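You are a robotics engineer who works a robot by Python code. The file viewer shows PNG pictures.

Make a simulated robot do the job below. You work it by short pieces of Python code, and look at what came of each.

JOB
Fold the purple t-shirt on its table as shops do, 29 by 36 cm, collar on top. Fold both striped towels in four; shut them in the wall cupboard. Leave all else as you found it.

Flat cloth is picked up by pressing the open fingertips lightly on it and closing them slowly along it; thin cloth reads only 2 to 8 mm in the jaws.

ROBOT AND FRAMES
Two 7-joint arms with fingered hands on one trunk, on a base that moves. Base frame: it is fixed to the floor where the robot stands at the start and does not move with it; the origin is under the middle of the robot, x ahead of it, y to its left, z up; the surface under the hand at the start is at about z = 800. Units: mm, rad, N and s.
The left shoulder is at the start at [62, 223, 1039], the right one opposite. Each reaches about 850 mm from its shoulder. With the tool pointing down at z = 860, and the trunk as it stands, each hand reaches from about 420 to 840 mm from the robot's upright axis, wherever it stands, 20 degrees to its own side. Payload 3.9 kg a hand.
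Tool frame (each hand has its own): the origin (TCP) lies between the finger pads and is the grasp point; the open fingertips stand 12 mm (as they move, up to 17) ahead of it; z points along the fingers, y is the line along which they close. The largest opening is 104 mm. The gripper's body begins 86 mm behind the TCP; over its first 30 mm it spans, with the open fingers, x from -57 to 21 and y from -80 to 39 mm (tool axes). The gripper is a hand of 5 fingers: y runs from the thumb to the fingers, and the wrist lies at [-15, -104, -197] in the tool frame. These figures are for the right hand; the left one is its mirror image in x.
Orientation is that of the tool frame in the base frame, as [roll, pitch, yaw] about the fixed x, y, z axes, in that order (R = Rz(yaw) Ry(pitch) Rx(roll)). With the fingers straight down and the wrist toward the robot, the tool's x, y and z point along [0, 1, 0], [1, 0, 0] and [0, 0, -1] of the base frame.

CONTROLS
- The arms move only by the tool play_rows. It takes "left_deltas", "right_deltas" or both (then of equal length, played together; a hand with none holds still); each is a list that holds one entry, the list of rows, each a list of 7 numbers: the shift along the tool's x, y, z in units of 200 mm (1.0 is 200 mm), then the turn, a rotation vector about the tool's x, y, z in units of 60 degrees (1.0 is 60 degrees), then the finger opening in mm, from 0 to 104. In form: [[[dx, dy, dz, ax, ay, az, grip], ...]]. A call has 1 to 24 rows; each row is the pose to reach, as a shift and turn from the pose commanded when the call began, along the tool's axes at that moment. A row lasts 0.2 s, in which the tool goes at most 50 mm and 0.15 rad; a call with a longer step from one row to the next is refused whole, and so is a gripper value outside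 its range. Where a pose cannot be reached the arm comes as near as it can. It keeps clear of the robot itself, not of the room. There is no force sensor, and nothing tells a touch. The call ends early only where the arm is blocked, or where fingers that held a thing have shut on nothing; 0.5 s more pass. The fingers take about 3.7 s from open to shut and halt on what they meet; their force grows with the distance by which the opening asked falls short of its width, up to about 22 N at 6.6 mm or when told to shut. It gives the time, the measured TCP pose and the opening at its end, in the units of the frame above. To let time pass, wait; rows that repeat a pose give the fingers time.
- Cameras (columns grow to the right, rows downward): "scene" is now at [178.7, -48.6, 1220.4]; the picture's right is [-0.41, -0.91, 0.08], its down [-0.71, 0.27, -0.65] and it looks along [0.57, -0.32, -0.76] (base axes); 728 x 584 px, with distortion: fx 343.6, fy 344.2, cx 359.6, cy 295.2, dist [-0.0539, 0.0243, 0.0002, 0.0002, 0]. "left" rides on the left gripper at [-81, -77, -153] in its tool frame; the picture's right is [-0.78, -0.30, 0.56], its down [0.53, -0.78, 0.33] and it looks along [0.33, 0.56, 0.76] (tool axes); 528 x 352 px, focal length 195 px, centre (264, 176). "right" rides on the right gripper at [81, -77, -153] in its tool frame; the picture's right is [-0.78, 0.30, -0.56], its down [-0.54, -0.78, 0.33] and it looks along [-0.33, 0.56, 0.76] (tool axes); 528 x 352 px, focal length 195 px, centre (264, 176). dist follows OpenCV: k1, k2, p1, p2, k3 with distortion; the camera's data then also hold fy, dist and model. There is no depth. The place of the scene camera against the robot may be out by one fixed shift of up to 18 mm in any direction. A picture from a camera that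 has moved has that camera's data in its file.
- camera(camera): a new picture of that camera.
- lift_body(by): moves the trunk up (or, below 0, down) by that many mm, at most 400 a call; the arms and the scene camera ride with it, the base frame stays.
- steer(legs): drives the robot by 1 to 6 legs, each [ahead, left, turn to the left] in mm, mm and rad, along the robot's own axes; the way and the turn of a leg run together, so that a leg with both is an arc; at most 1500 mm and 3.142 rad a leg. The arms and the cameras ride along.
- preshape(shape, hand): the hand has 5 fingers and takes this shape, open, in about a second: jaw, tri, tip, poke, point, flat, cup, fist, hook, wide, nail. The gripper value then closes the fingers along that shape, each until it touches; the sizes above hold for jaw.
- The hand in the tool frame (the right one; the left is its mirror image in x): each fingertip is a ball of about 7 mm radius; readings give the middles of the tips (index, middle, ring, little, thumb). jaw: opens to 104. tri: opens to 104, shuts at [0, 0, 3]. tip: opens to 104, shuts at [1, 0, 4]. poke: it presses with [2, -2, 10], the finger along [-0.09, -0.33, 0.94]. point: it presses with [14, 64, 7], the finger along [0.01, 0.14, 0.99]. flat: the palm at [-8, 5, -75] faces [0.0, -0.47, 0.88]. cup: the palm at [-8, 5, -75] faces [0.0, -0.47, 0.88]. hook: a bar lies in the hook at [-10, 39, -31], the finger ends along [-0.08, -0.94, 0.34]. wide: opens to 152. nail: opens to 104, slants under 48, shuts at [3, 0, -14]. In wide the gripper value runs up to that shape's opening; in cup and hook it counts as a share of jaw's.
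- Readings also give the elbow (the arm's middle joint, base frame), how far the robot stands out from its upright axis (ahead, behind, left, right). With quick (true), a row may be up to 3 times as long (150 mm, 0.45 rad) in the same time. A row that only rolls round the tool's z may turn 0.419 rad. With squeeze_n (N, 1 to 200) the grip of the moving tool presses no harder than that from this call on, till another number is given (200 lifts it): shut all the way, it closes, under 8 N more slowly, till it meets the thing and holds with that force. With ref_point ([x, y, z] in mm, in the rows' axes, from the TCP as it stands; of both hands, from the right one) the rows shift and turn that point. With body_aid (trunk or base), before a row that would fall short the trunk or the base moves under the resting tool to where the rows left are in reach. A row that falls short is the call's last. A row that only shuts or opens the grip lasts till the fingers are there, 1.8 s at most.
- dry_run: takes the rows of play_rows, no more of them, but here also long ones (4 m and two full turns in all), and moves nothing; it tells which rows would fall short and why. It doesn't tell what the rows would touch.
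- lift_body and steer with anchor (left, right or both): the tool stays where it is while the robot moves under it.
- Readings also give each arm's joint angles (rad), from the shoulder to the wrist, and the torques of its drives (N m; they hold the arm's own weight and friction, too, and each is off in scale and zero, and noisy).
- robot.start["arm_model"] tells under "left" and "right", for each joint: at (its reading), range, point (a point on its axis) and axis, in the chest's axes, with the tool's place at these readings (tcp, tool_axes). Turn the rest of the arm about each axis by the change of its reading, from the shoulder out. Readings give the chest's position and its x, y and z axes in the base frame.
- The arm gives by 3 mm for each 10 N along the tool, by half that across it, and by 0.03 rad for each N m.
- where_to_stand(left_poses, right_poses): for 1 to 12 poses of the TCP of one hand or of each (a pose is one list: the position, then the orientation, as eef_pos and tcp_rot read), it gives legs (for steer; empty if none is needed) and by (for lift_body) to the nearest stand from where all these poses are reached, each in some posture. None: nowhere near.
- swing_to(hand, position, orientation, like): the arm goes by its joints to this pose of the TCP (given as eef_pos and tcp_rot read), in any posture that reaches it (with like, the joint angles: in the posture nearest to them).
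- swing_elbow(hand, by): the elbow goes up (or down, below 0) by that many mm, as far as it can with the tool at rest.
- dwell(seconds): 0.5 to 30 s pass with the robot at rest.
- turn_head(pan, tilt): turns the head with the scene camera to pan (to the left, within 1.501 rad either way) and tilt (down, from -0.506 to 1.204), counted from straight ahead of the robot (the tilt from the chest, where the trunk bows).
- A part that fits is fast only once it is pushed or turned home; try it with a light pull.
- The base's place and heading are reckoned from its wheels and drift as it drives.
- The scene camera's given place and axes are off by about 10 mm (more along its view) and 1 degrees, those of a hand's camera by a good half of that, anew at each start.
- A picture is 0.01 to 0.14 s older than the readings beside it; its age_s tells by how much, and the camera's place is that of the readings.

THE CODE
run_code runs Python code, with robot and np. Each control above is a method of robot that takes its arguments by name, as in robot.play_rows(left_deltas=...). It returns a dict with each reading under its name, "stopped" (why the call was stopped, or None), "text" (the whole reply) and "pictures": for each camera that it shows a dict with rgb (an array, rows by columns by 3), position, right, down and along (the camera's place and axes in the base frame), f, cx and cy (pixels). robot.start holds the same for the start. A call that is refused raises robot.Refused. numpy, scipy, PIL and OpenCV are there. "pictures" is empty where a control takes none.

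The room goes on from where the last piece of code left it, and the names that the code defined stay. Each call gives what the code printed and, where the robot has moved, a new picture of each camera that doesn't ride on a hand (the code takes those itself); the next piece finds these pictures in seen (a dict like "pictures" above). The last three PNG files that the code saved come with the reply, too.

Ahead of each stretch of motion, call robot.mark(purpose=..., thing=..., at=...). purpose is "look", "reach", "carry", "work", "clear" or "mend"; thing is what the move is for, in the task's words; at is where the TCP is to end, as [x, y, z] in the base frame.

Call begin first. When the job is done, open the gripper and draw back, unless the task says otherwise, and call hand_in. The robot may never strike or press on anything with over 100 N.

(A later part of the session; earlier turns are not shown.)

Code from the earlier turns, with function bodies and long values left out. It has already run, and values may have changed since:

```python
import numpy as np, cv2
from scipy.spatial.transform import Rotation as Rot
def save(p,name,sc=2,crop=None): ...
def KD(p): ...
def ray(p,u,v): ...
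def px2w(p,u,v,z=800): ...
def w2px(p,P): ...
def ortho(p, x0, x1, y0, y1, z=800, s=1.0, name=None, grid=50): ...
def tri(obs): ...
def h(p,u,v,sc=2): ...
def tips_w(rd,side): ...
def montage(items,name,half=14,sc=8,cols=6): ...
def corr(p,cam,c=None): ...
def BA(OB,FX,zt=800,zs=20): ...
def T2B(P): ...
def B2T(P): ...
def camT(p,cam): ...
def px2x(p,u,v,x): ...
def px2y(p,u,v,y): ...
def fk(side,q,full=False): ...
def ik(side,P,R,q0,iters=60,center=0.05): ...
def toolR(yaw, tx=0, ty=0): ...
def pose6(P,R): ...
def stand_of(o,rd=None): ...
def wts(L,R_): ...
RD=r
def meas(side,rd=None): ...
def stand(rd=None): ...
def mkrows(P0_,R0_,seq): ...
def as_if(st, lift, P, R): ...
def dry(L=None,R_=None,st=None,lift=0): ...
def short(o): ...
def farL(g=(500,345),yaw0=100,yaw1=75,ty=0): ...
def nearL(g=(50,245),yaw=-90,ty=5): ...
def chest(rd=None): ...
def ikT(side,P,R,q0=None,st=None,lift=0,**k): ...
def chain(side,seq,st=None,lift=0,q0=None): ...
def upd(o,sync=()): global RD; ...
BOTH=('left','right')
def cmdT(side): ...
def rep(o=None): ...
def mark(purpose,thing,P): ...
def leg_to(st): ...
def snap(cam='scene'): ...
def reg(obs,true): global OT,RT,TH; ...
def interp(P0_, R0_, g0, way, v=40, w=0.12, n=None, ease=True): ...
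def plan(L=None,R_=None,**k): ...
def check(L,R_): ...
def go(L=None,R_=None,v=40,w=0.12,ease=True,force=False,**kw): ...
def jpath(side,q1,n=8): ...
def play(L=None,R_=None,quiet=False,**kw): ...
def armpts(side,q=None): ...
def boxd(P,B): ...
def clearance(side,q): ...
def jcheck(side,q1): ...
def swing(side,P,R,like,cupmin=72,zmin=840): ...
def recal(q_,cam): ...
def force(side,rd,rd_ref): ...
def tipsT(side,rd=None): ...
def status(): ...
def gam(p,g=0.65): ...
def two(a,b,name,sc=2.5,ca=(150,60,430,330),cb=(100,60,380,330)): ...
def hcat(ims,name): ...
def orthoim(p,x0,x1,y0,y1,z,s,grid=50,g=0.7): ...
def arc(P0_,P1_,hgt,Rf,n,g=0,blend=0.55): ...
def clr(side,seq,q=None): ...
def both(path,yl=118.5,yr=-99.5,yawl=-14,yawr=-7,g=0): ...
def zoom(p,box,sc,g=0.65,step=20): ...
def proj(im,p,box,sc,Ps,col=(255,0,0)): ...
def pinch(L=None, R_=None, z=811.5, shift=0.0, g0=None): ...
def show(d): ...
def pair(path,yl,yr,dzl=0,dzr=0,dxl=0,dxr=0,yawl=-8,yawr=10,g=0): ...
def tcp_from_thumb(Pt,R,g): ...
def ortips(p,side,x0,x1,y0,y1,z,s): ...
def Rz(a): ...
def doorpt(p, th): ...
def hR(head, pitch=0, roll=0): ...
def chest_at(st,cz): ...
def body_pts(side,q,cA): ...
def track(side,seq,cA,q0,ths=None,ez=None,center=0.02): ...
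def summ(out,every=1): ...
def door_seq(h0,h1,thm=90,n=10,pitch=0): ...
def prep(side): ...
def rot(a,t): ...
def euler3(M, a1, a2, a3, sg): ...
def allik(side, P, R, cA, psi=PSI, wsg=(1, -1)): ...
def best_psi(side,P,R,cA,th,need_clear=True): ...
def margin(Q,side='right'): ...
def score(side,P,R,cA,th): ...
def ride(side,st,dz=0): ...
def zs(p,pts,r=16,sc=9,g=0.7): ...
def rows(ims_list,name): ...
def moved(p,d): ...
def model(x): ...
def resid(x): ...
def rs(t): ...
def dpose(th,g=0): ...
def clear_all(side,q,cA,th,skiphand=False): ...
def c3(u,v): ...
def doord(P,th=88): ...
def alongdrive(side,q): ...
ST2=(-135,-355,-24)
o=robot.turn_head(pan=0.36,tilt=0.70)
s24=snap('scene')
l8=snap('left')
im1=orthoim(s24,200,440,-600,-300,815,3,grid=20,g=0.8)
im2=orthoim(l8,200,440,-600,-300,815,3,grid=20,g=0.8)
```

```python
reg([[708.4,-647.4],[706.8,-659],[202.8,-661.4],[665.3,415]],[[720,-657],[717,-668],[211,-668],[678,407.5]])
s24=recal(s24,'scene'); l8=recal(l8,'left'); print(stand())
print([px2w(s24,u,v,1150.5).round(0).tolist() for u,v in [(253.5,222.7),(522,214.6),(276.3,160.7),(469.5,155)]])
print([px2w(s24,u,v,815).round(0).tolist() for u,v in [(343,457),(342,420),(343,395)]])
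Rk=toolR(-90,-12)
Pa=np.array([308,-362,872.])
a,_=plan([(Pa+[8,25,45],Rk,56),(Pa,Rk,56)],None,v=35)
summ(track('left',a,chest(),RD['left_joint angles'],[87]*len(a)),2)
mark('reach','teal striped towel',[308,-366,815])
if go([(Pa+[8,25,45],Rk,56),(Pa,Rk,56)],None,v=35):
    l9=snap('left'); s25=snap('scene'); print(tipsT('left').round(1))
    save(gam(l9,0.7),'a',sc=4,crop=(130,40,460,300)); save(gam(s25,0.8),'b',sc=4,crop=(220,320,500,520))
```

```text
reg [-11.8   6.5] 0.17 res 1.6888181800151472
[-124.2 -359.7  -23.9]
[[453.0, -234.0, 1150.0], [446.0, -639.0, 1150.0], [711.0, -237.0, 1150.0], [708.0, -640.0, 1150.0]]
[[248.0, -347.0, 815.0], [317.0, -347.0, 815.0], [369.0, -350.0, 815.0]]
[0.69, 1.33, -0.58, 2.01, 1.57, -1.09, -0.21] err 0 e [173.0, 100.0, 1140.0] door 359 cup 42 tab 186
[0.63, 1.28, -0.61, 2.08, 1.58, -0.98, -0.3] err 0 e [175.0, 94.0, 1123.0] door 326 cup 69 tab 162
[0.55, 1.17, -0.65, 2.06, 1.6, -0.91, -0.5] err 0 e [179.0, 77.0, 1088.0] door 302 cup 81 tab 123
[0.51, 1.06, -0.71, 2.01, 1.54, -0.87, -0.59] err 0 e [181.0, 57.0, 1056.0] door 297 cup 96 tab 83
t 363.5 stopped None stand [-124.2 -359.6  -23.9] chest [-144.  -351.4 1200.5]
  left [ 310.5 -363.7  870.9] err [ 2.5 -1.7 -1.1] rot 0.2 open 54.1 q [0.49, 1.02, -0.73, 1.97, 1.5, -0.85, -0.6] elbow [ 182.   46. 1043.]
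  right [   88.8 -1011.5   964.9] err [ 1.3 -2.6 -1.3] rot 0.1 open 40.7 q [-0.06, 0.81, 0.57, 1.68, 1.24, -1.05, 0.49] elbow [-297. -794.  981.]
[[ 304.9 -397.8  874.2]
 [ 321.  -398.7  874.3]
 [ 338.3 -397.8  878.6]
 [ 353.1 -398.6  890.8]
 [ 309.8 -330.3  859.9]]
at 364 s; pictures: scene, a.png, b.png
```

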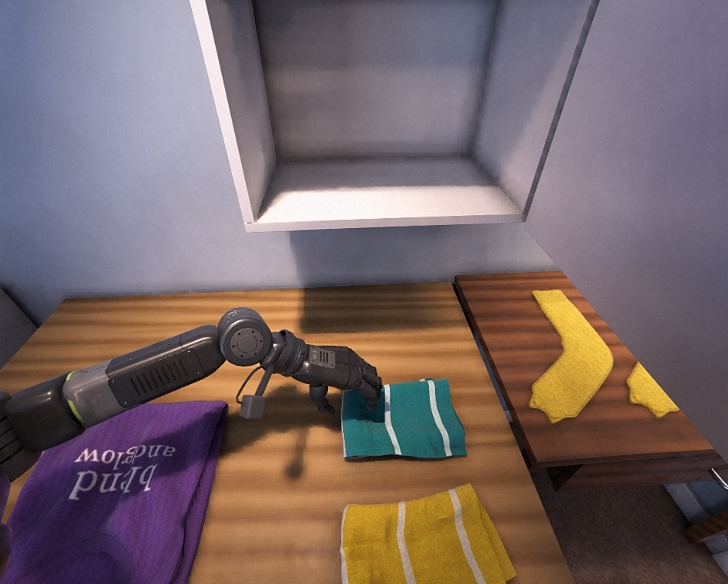

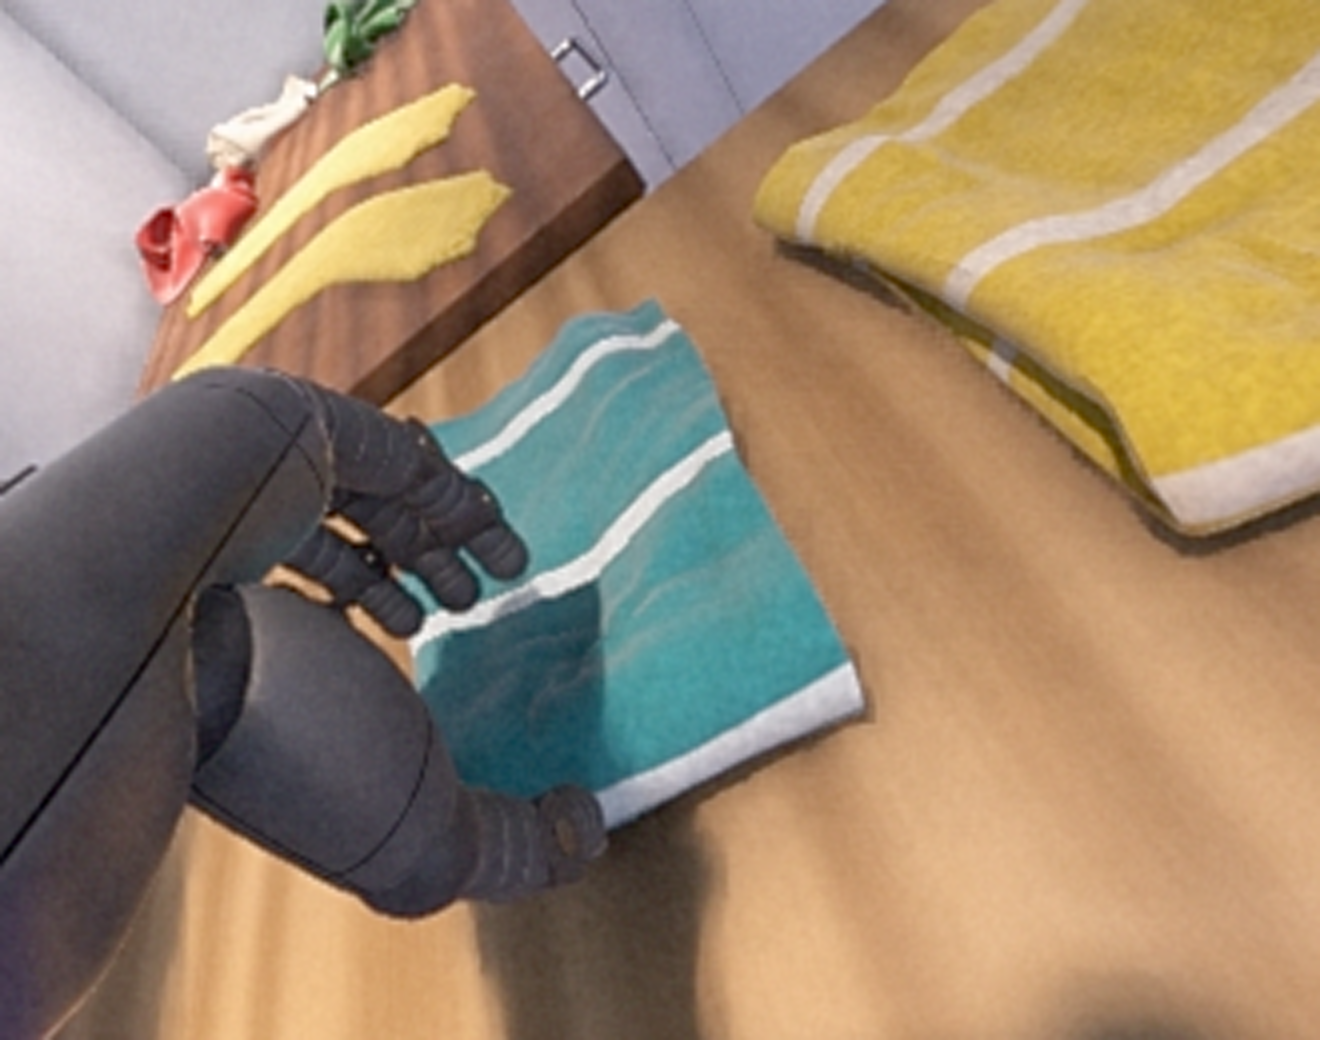

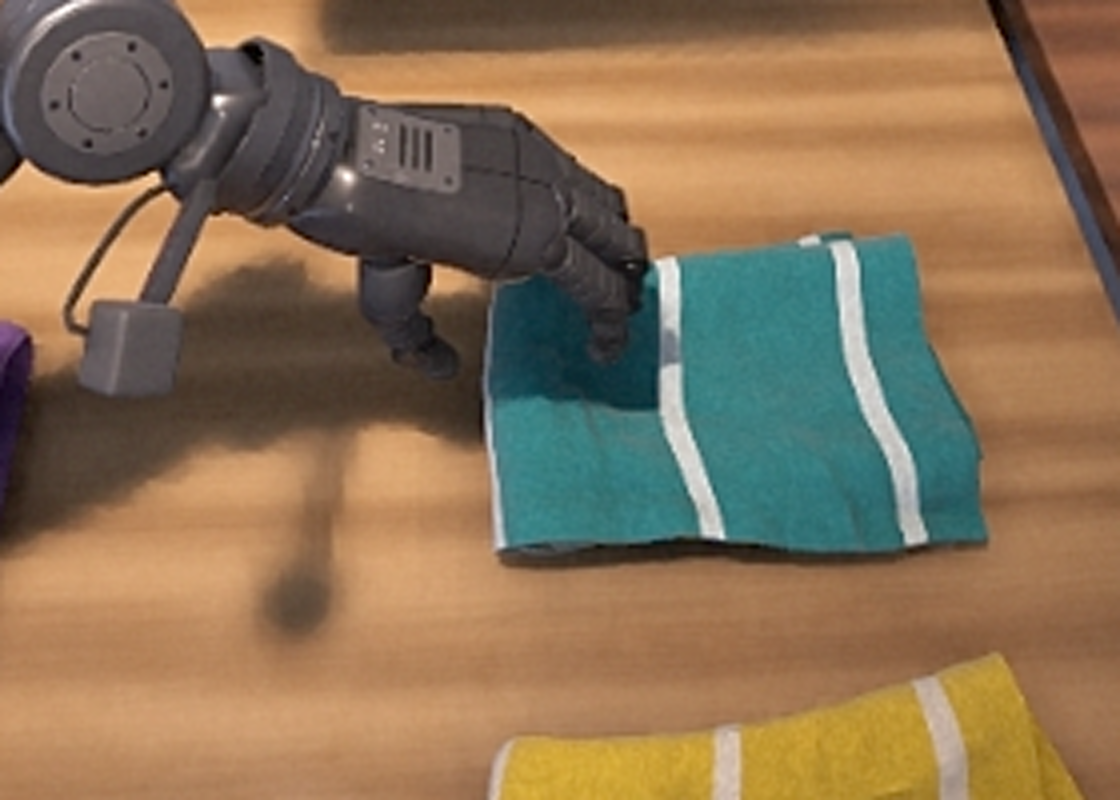

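```python
print(tri([(l9,130+850/4,40+660/4),(s25,220+507/4,320+547/4)]),tri([(l9,130+863/4,40+710/4),(s25,220+498/4,320+550/4)]))
def scoop_pose(xc,yf,g,al,zt=807.6,yaw=-90):
    # fingers' tips at distance yf along the closing line, thumb tip at height zt, tilt al (thumb low)
    d=np.array([np.cos(np.radians(yaw)),np.sin(np.radians(yaw)),0]); ax=np.cross(d,[0,0,1.])
    R=Rot.from_rotvec(ax*np.radians(al)).as_matrix()@toolR(yaw)
    th=R@np.array([0,-(g/2+7.2),3.3]); fi=R@np.array([0,g/2+7.2,4.0])
    P=np.array([xc,yf,0.])-fi; P[2]=zt-th[2]
    return P,R,g
P,R,g=scoop_pose(308,-397,54,9); print(P,np.abs(R-toolR(-90,-9)).max())
rd0=RD
seq=interp(*cmdT('left'),56,[(P+[0,0,10],R,56)],v=18)+[(P+[0,0,dz],R,56) for dz in (6,3,1,0,0)]
play(seq,None); print(tipsT('left').round(1),force('left',RD,rd0).round(1))
l10=snap('left'); s26=snap('scene')
save(gam(l10,0.7),'a',sc=5,crop=(170,90,420,290)); save(gam(s26,0.8),'b',sc=5,crop=(280,340,490,480))
```

```text
(array([ 242.9, -353.4,  825.3]), [0.7901691751306262, 0.7901691751306804]) (array([ 248.5, -348.9,  809. ]), [1.380494664489804, 1.380494664489832])
[ 308.  -362.6  816.2] 9.578848344392361e-18
t 365.6 stopped None stand [-124.2 -359.6  -23.9] chest [-144.4 -351.3 1200.5]
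  left [ 310.4 -364.1  818. ] err [ 2.4 -1.5  1.8] rot 0.2 open 55.2 q [0.46, 0.95, -0.78, 1.88, 1.41, -0.82, -0.65] elbow [ 177.   34. 1023.]
  right [   88.6 -1011.4   964.9] err [ 1.  -2.4 -1.3] rot 0.1 open 40.7 q [-0.06, 0.81, 0.57, 1.68, 1.24, -1.05, 0.49] elbow [-297. -794.  981.]
[[ 304.8 -398.4  819.6]
 [ 320.9 -399.3  819.7]
 [ 337.3 -398.9  823.4]
 [ 353.  -399.9  836.4]
 [ 309.7 -330.3  808.6]] [ 2.6 -1.6  3.3]
at 366 s; pictures: scene, a.png, b.png
```

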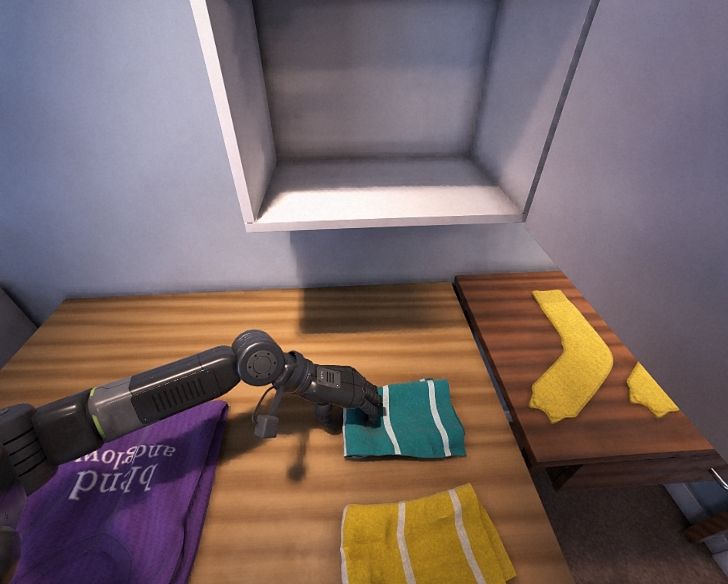

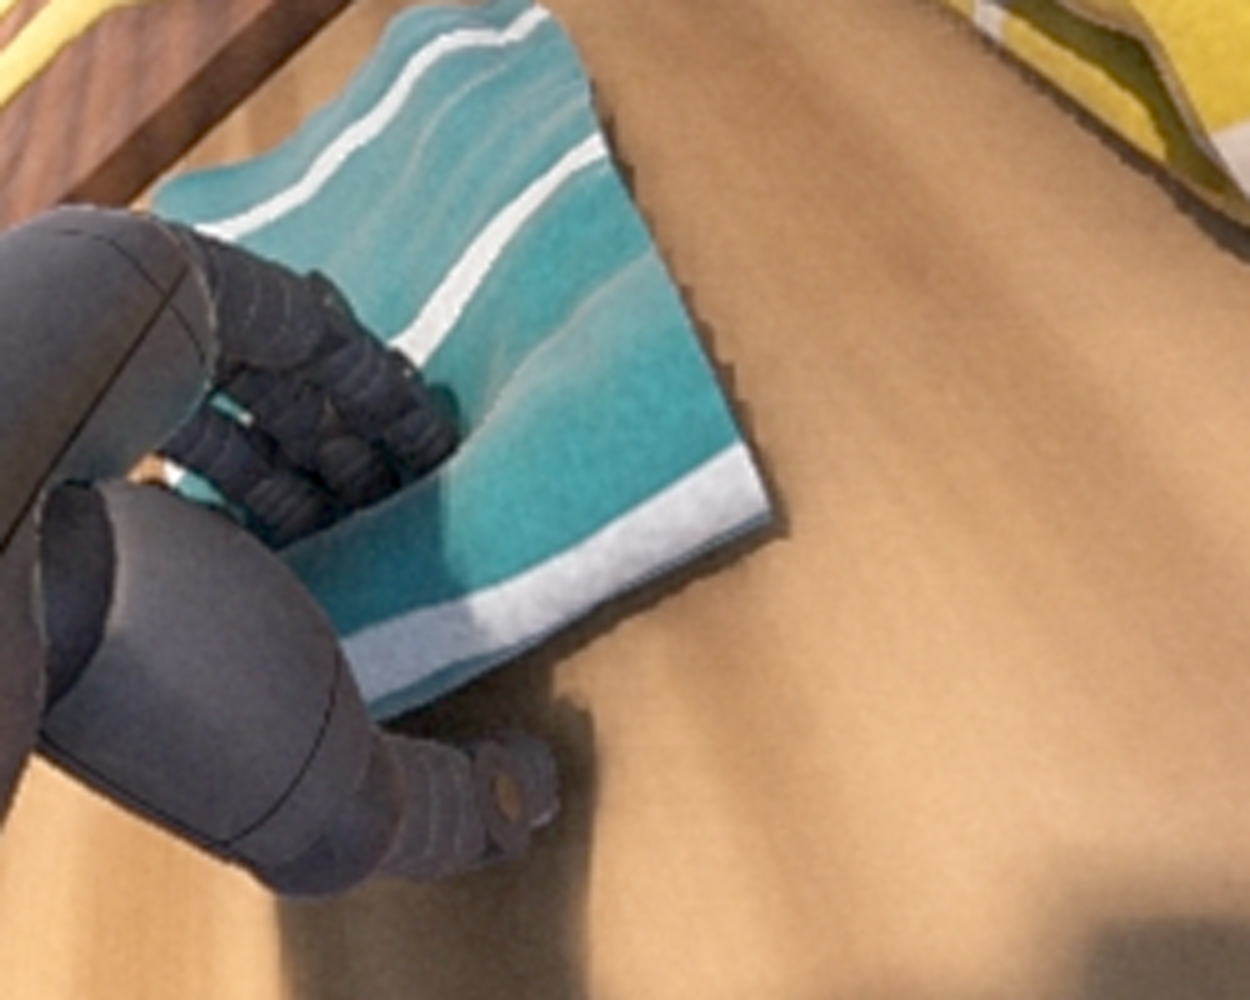

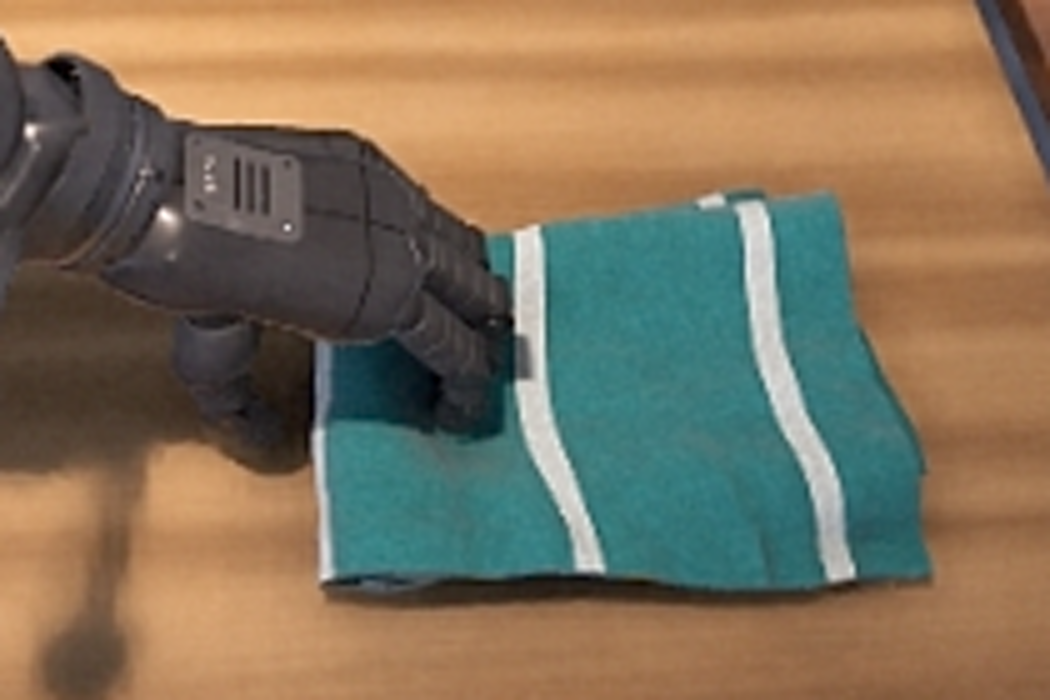

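```python
def al_of(g,dz=11.): return np.degrees(np.arcsin(dz/(g+14.4)))
seq=[scoop_pose(308,-397,g,al_of(g),zt=807.0) for g in (51,47,43,39,35,31,27,27)]
play(seq,None); print(tipsT('left').round(1),force('left',RD,rd0).round(1))
l11=snap('left'); s27=snap('scene')
save(gam(l11,0.6),'a',sc=5,crop=(170,90,420,290)); save(gam(s27,0.7),'b',sc=5,crop=(280,340,490,480))
```

```text
t 367.7 stopped None stand [-124.2 -359.6  -23.8] chest [-144.5 -351.3 1200.5]
  left [ 310.4 -377.7  817.9] err [ 2.4 -1.8  2.2] rot 0.3 open 20.9 q [0.4, 0.93, -0.75, 1.85, 1.52, -0.73, -0.78] elbow [ 169.   34. 1014.]
  right [   88.5 -1011.4   965. ] err [ 0.9 -2.4 -1.2] rot 0.1 open 40.7 q [-0.06, 0.81, 0.57, 1.68, 1.24, -1.05, 0.49] elbow [-297. -794.  981.]
[[ 305.  -395.5  818.7]
 [ 320.5 -396.3  819.9]
 [ 337.5 -394.3  822.6]
 [ 353.5 -391.2  833.6]
 [ 309.4 -366.5  812.7]] [ 3.1 -0.3  4.3]
at 368 s; pictures: scene, a.png, b.png
```

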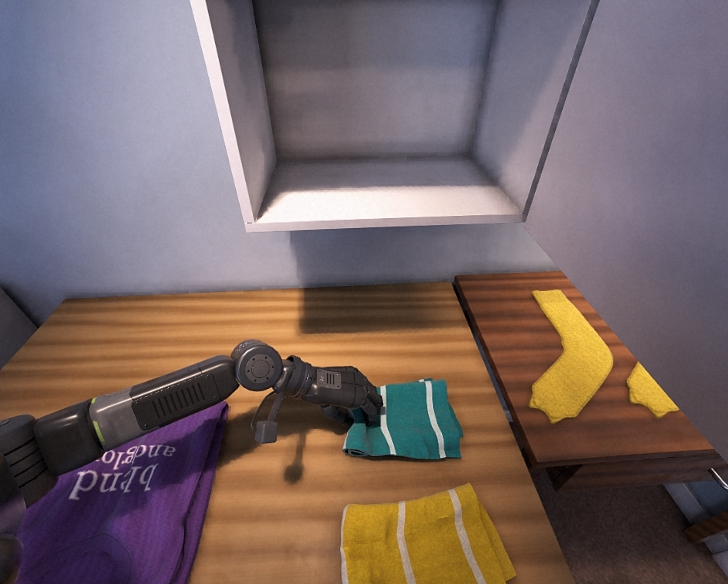

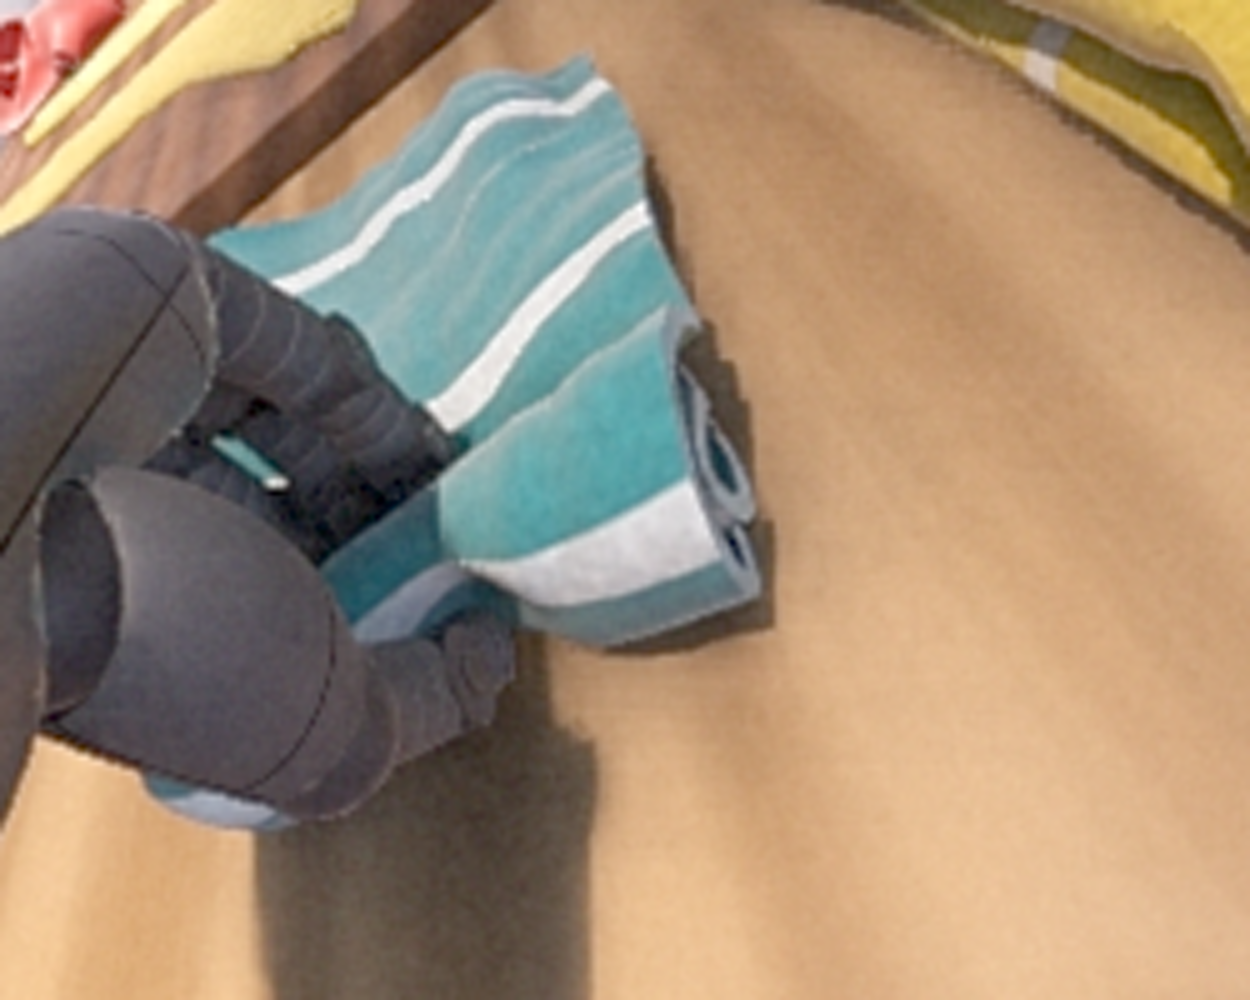

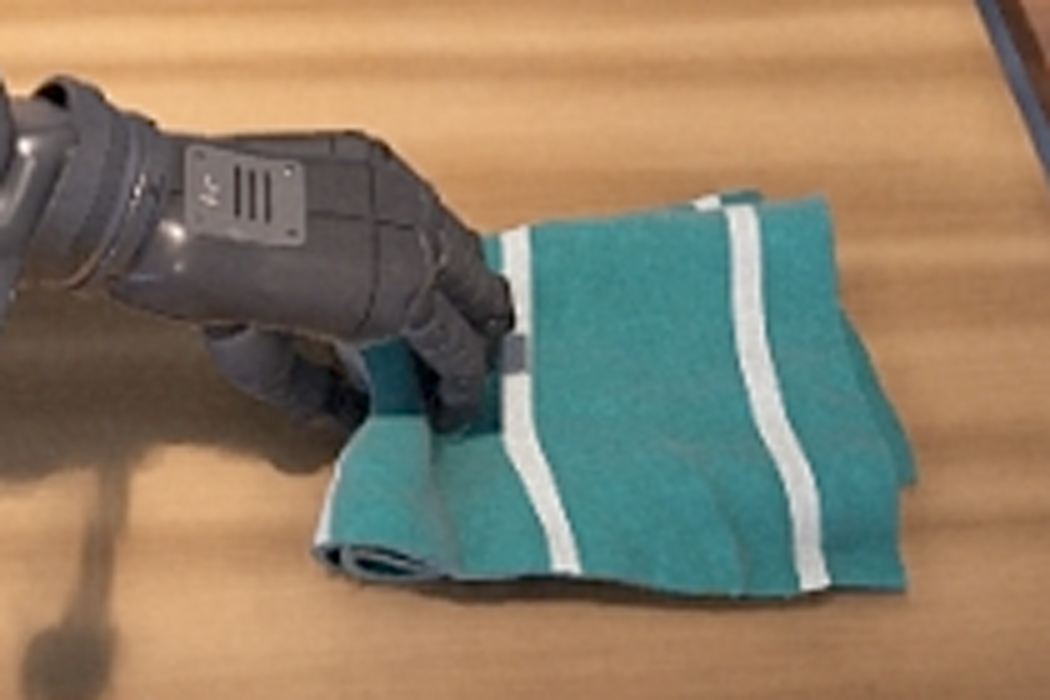

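```python
seq=[]
for gg,ge,al in ((20,21,18),(15,18,21),(10,16,24),(5,15,26),(0,14,27),(0,14,27),(0,14,27),(0,14,27)):
    P,R,_=scoop_pose(308,-397,ge,al,zt=806.5); seq.append((P,R,gg))
play(seq,None); print(tipsT('left').round(1),force('left',RD,rd0).round(1))
l12=snap('left'); s28=snap('scene')
save(gam(l12,0.6),'a',sc=5,crop=(170,90,420,290)); save(gam(s28,0.7),'b',sc=5,crop=(280,340,490,480))
```

```text
t 369.6 stopped None stand [-124.2 -359.6  -23.9] chest [-144.7 -351.2 1200.4]
  left [ 310.2 -383.5  817.5] err [ 2.2 -0.9  1.6] rot 0.2 open 14.5 q [0.26, 0.89, -0.63, 1.78, 1.85, -0.66, -1.16] elbow [144.  37. 996.]
  right [   88.2 -1011.3   965.2] err [ 0.6 -2.3 -1. ] rot 0.0 open 40.7 q [-0.06, 0.81, 0.57, 1.68, 1.24, -1.05, 0.49] elbow [-297. -794.  981.]
[[ 305.3 -398.9  820.5]
 [ 321.1 -398.6  822.3]
 [ 337.9 -395.2  822.2]
 [ 353.6 -389.4  833.6]
 [ 310.1 -379.5  815.6]] [ 2.6 -1.5  3.1]
at 370 s; pictures: scene, a.png, b.png
```

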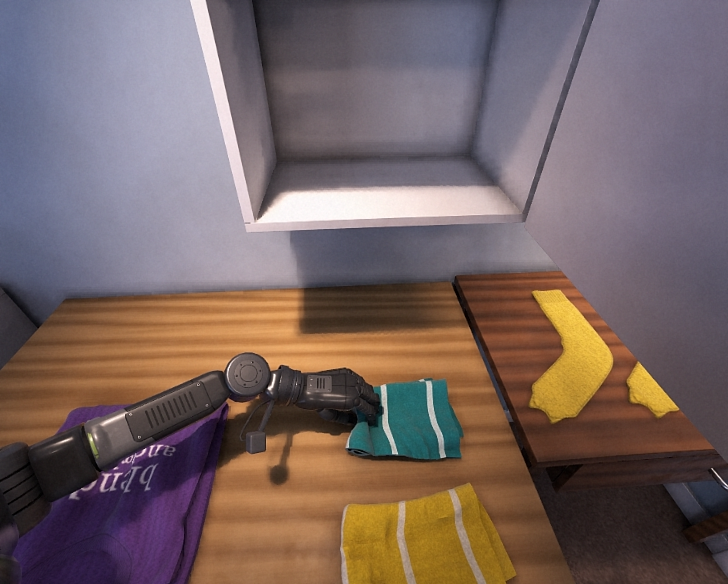

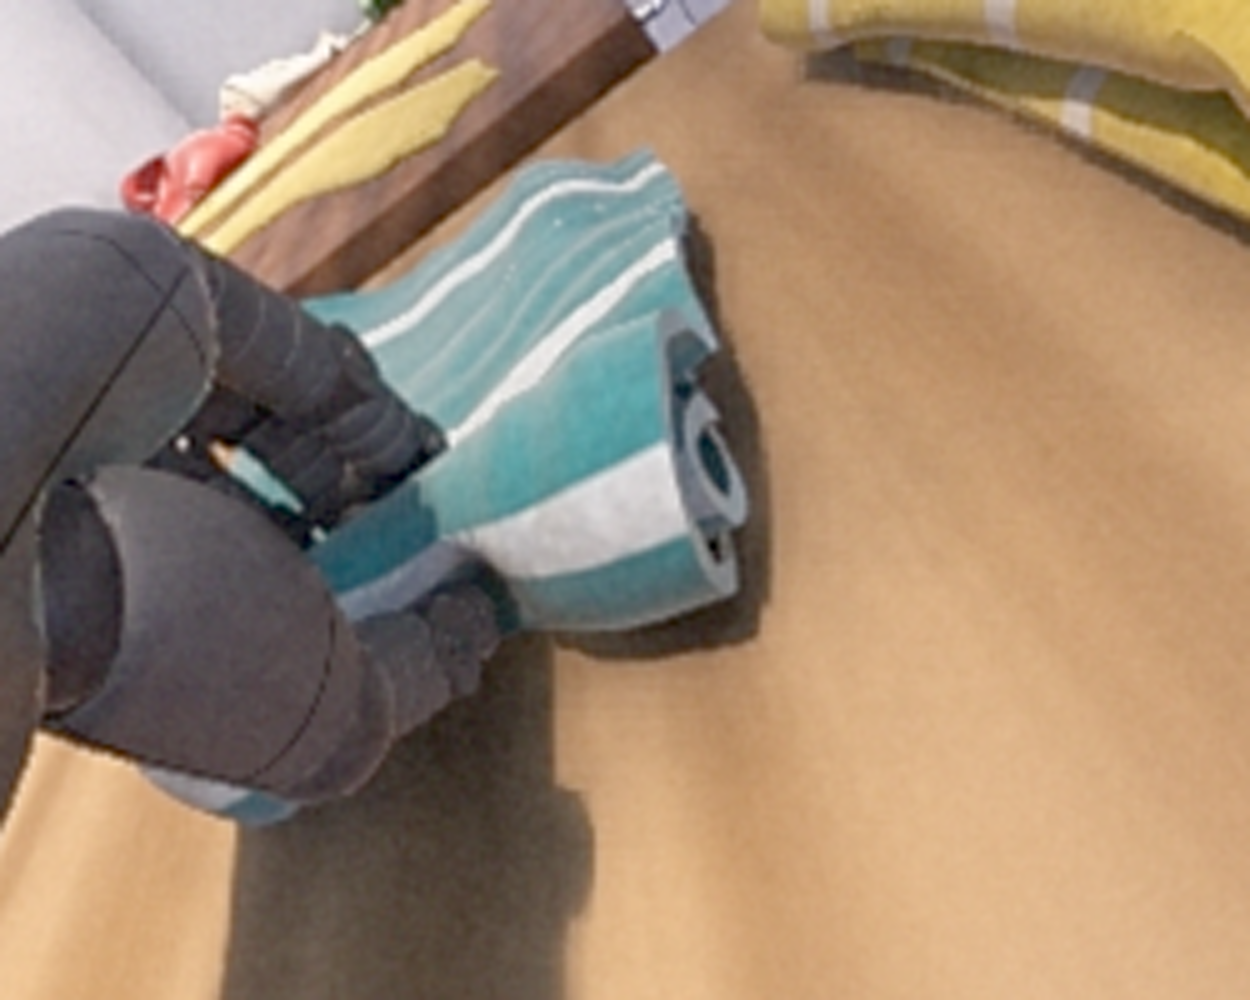

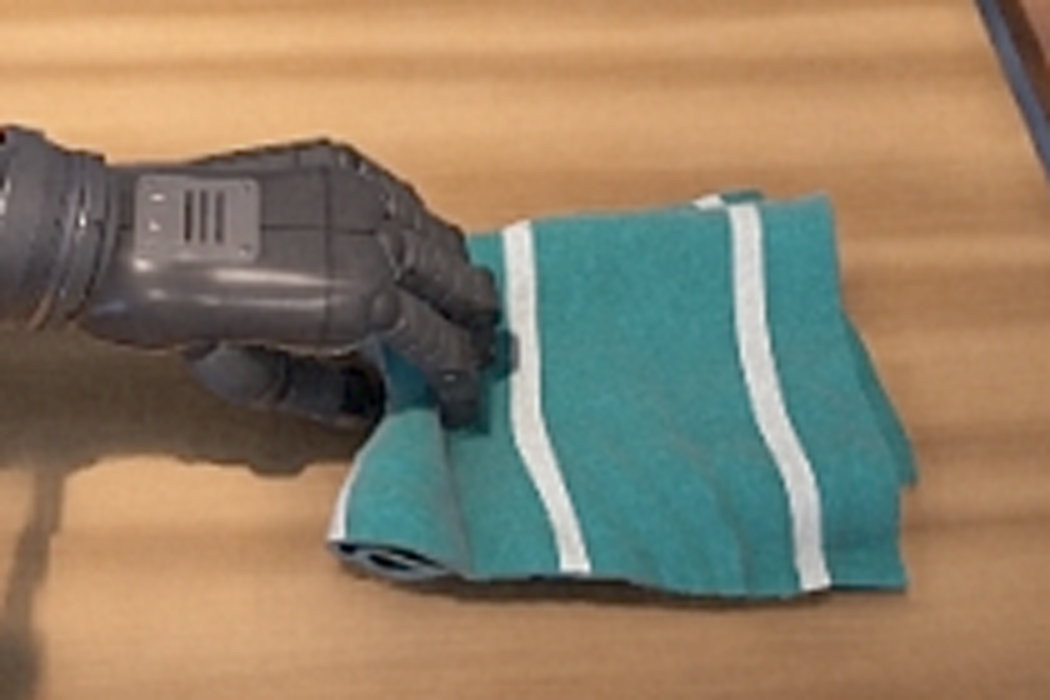

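```python
P,R=cmdT('left')
mark('carry','teal striped towel',[490,-510,1173])
way=[(P+[0,-3,25],R,0),([305,-410,930],toolR(-90,-22),0)]
if go(way,None,v=20):
    l13=snap('left'); s29=snap('scene')
    save(gam(l13,0.6),'a',sc=4,crop=(170,60,490,320)); save(gam(s29,0.7),'b',sc=5,crop=(280,310,500,490))
```

```text
t 371.8 stopped None stand [-124.2 -359.6  -23.9] chest [-144.  -351.7 1200.6]
  left [ 307.6 -412.3  929.3] err [ 2.6 -2.3 -0.7] rot 0.1 open 12.9 q [0.57, 0.97, -0.72, 2.02, 1.56, -0.77, -0.56] elbow [ 194.   32. 1041.]
  right [   88.9 -1011.7   964.7] err [ 1.3 -2.8 -1.5] rot 0.1 open 40.7 q [-0.06, 0.81, 0.57, 1.68, 1.24, -1.05, 0.49] elbow [-297. -794.  981.]
at 372 s; pictures: scene, a.png, b.png
```

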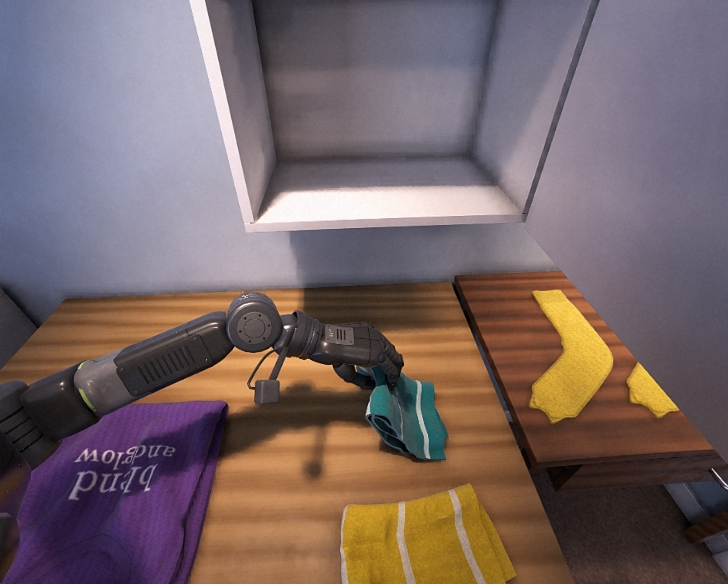

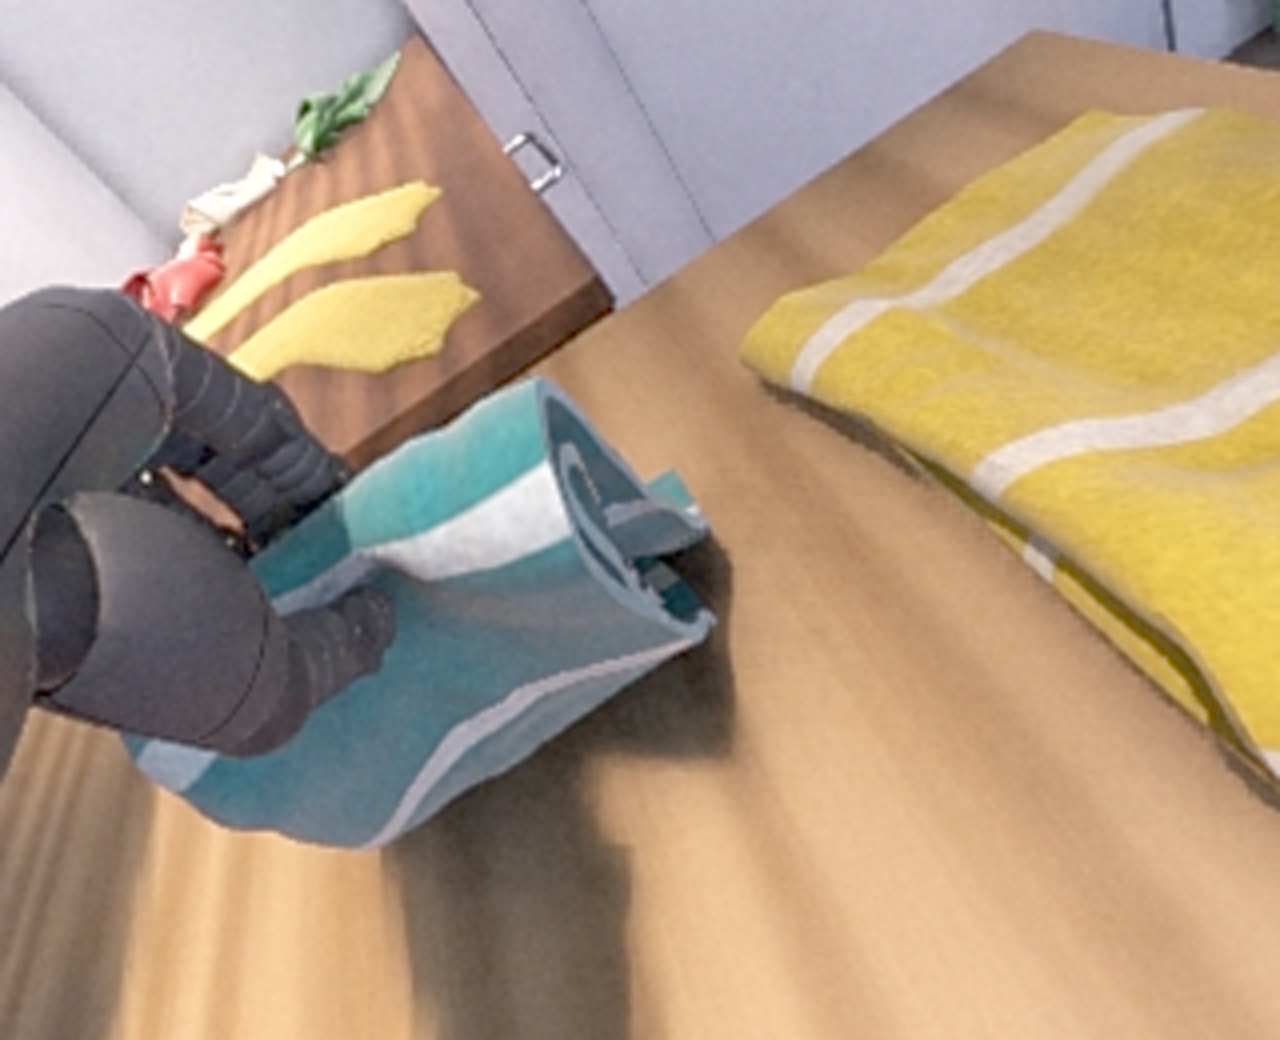

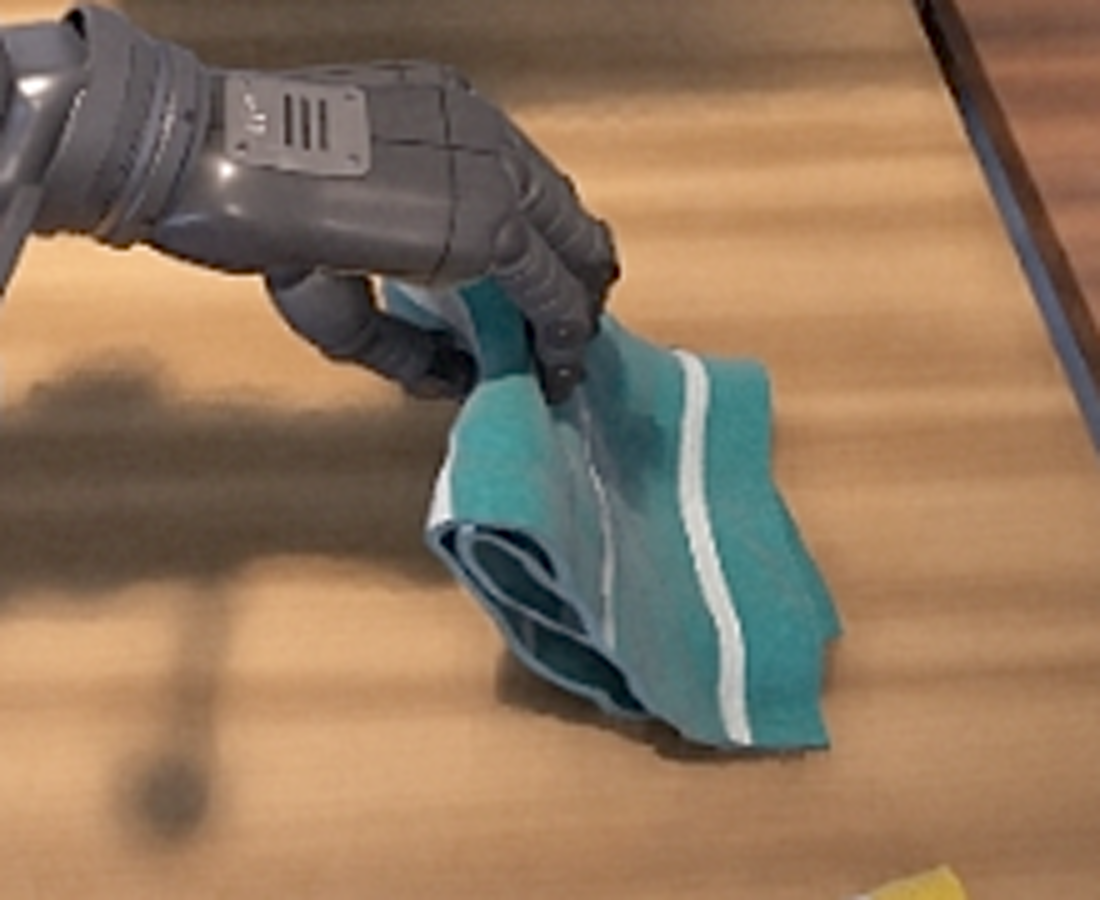

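```python
def RY(yaw,t): return Rz(yaw)@toolR(0,0,-t)
print(np.abs(RY(-90,22)-toolR(-90,-22)).max())
way=[([310,-440,1040],RY(-85,30),0),([345,-460,1180],RY(-48,47),0),([378,-490,1310],RY(-8,60),0),([388,-505,1345],RY(0,62),0)]
a,_=plan(way,None,v=30,w=0.10); print(len(a))
summ(track('left',a,chest(),RD['left_joint angles'],[87]*len(a)),3)
print(check(a,None))
```

```text
1.6527096793921524e-16
24
[0.59, 0.97, -0.7, 2.05, 1.54, -0.77, -0.49] err 0 e [197.0, 32.0, 1044.0] door 223 cup 92 tab 139
[0.67, 0.96, -0.65, 2.11, 1.49, -0.79, -0.32] err 0 e [209.0, 23.0, 1051.0] door 189 cup 92 tab 161
[0.73, 0.95, -0.61, 2.21, 1.27, -0.77, 0.01] err 0 e [217.0, 19.0, 1059.0] door 176 cup 89 tab 169
[0.76, 0.87, -0.54, 2.34, 0.82, -0.91, 0.46] err 0 e [228.0, -5.0, 1049.0] door 176 cup 87 tab 159
[0.87, 0.69, -0.57, 2.4, 0.43, -1.21, 0.74] err 0 e [252.0, -61.0, 1042.0] door 173 cup 102 tab 152
[1.09, 0.51, -0.73, 2.37, 0.11, -1.57, 0.85] err 0 e [283.0, -132.0, 1072.0] door 154 cup 132 tab 182
[1.23, 0.32, -0.84, 2.25, -0.17, -1.8, 0.82] err 0 e [292.0, -200.0, 1100.0] door 100 cup 105 tab 210
[1.24, 0.09, -0.79, 2.07, -0.5, -1.84, 0.65] err 0 e [274.0, -275.0, 1100.0] door 52 cup 107 tab 210
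(True, 'every row is in reach')
at 372 s; pictures: scene
```

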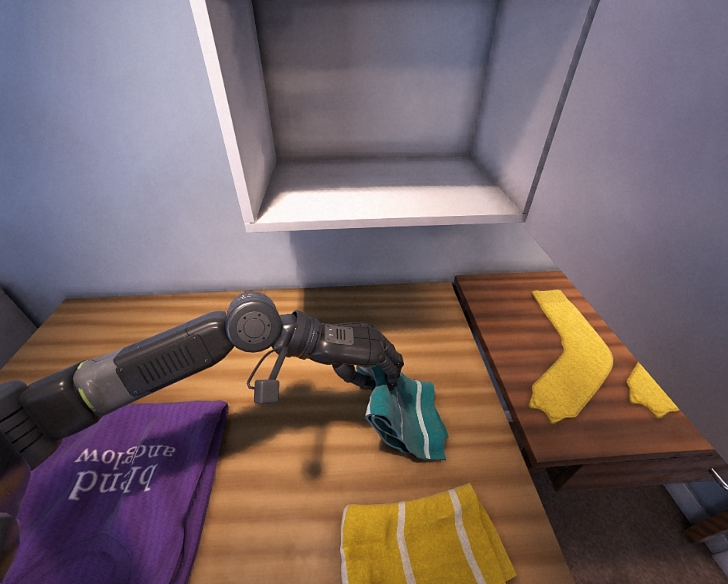

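```python
way=[([310,-435,1040],RY(-85,30),0),([345,-450,1180],RY(-48,47),0),([378,-468,1310],RY(-8,60),0),([388,-478,1345],RY(0,62),0)]
if go(way,None,v=28,w=0.10):
    print({k:round(v) for k,v in clear_all('left',RD['left_joint angles'],chest(),87)[0].items()})
    l14=snap('left'); s30=snap('scene'); r10=snap('right')
    save(gam(l14,0.7),'a',sc=2.5); save(gam(s30,0.7),'b',sc=2); save(gam(r10,0.7),'c',sc=2)
```

```text
t 377.9 stopped None stand [-124.2 -359.6  -23.9] chest [-143.7 -353.3 1199.5]
  left [ 390.9 -480.8 1344. ] err [ 2.9 -2.8 -1. ] rot 0.3 open 12.7 q [1.44, 0.17, -0.91, 1.98, -0.42, -1.96, 0.77] elbow [ 296. -258. 1162.]
  right [   89.4 -1012.1   964.3] err [ 1.8 -3.1 -1.9] rot 0.1 open 40.7 q [-0.06, 0.81, 0.58, 1.69, 1.24, -1.05, 0.5] elbow [-298. -794.  980.]
{'door': 45, 'cup': 85, 'tab': 272}
at 378 s; pictures: scene, a.png, b.png, c.png
```

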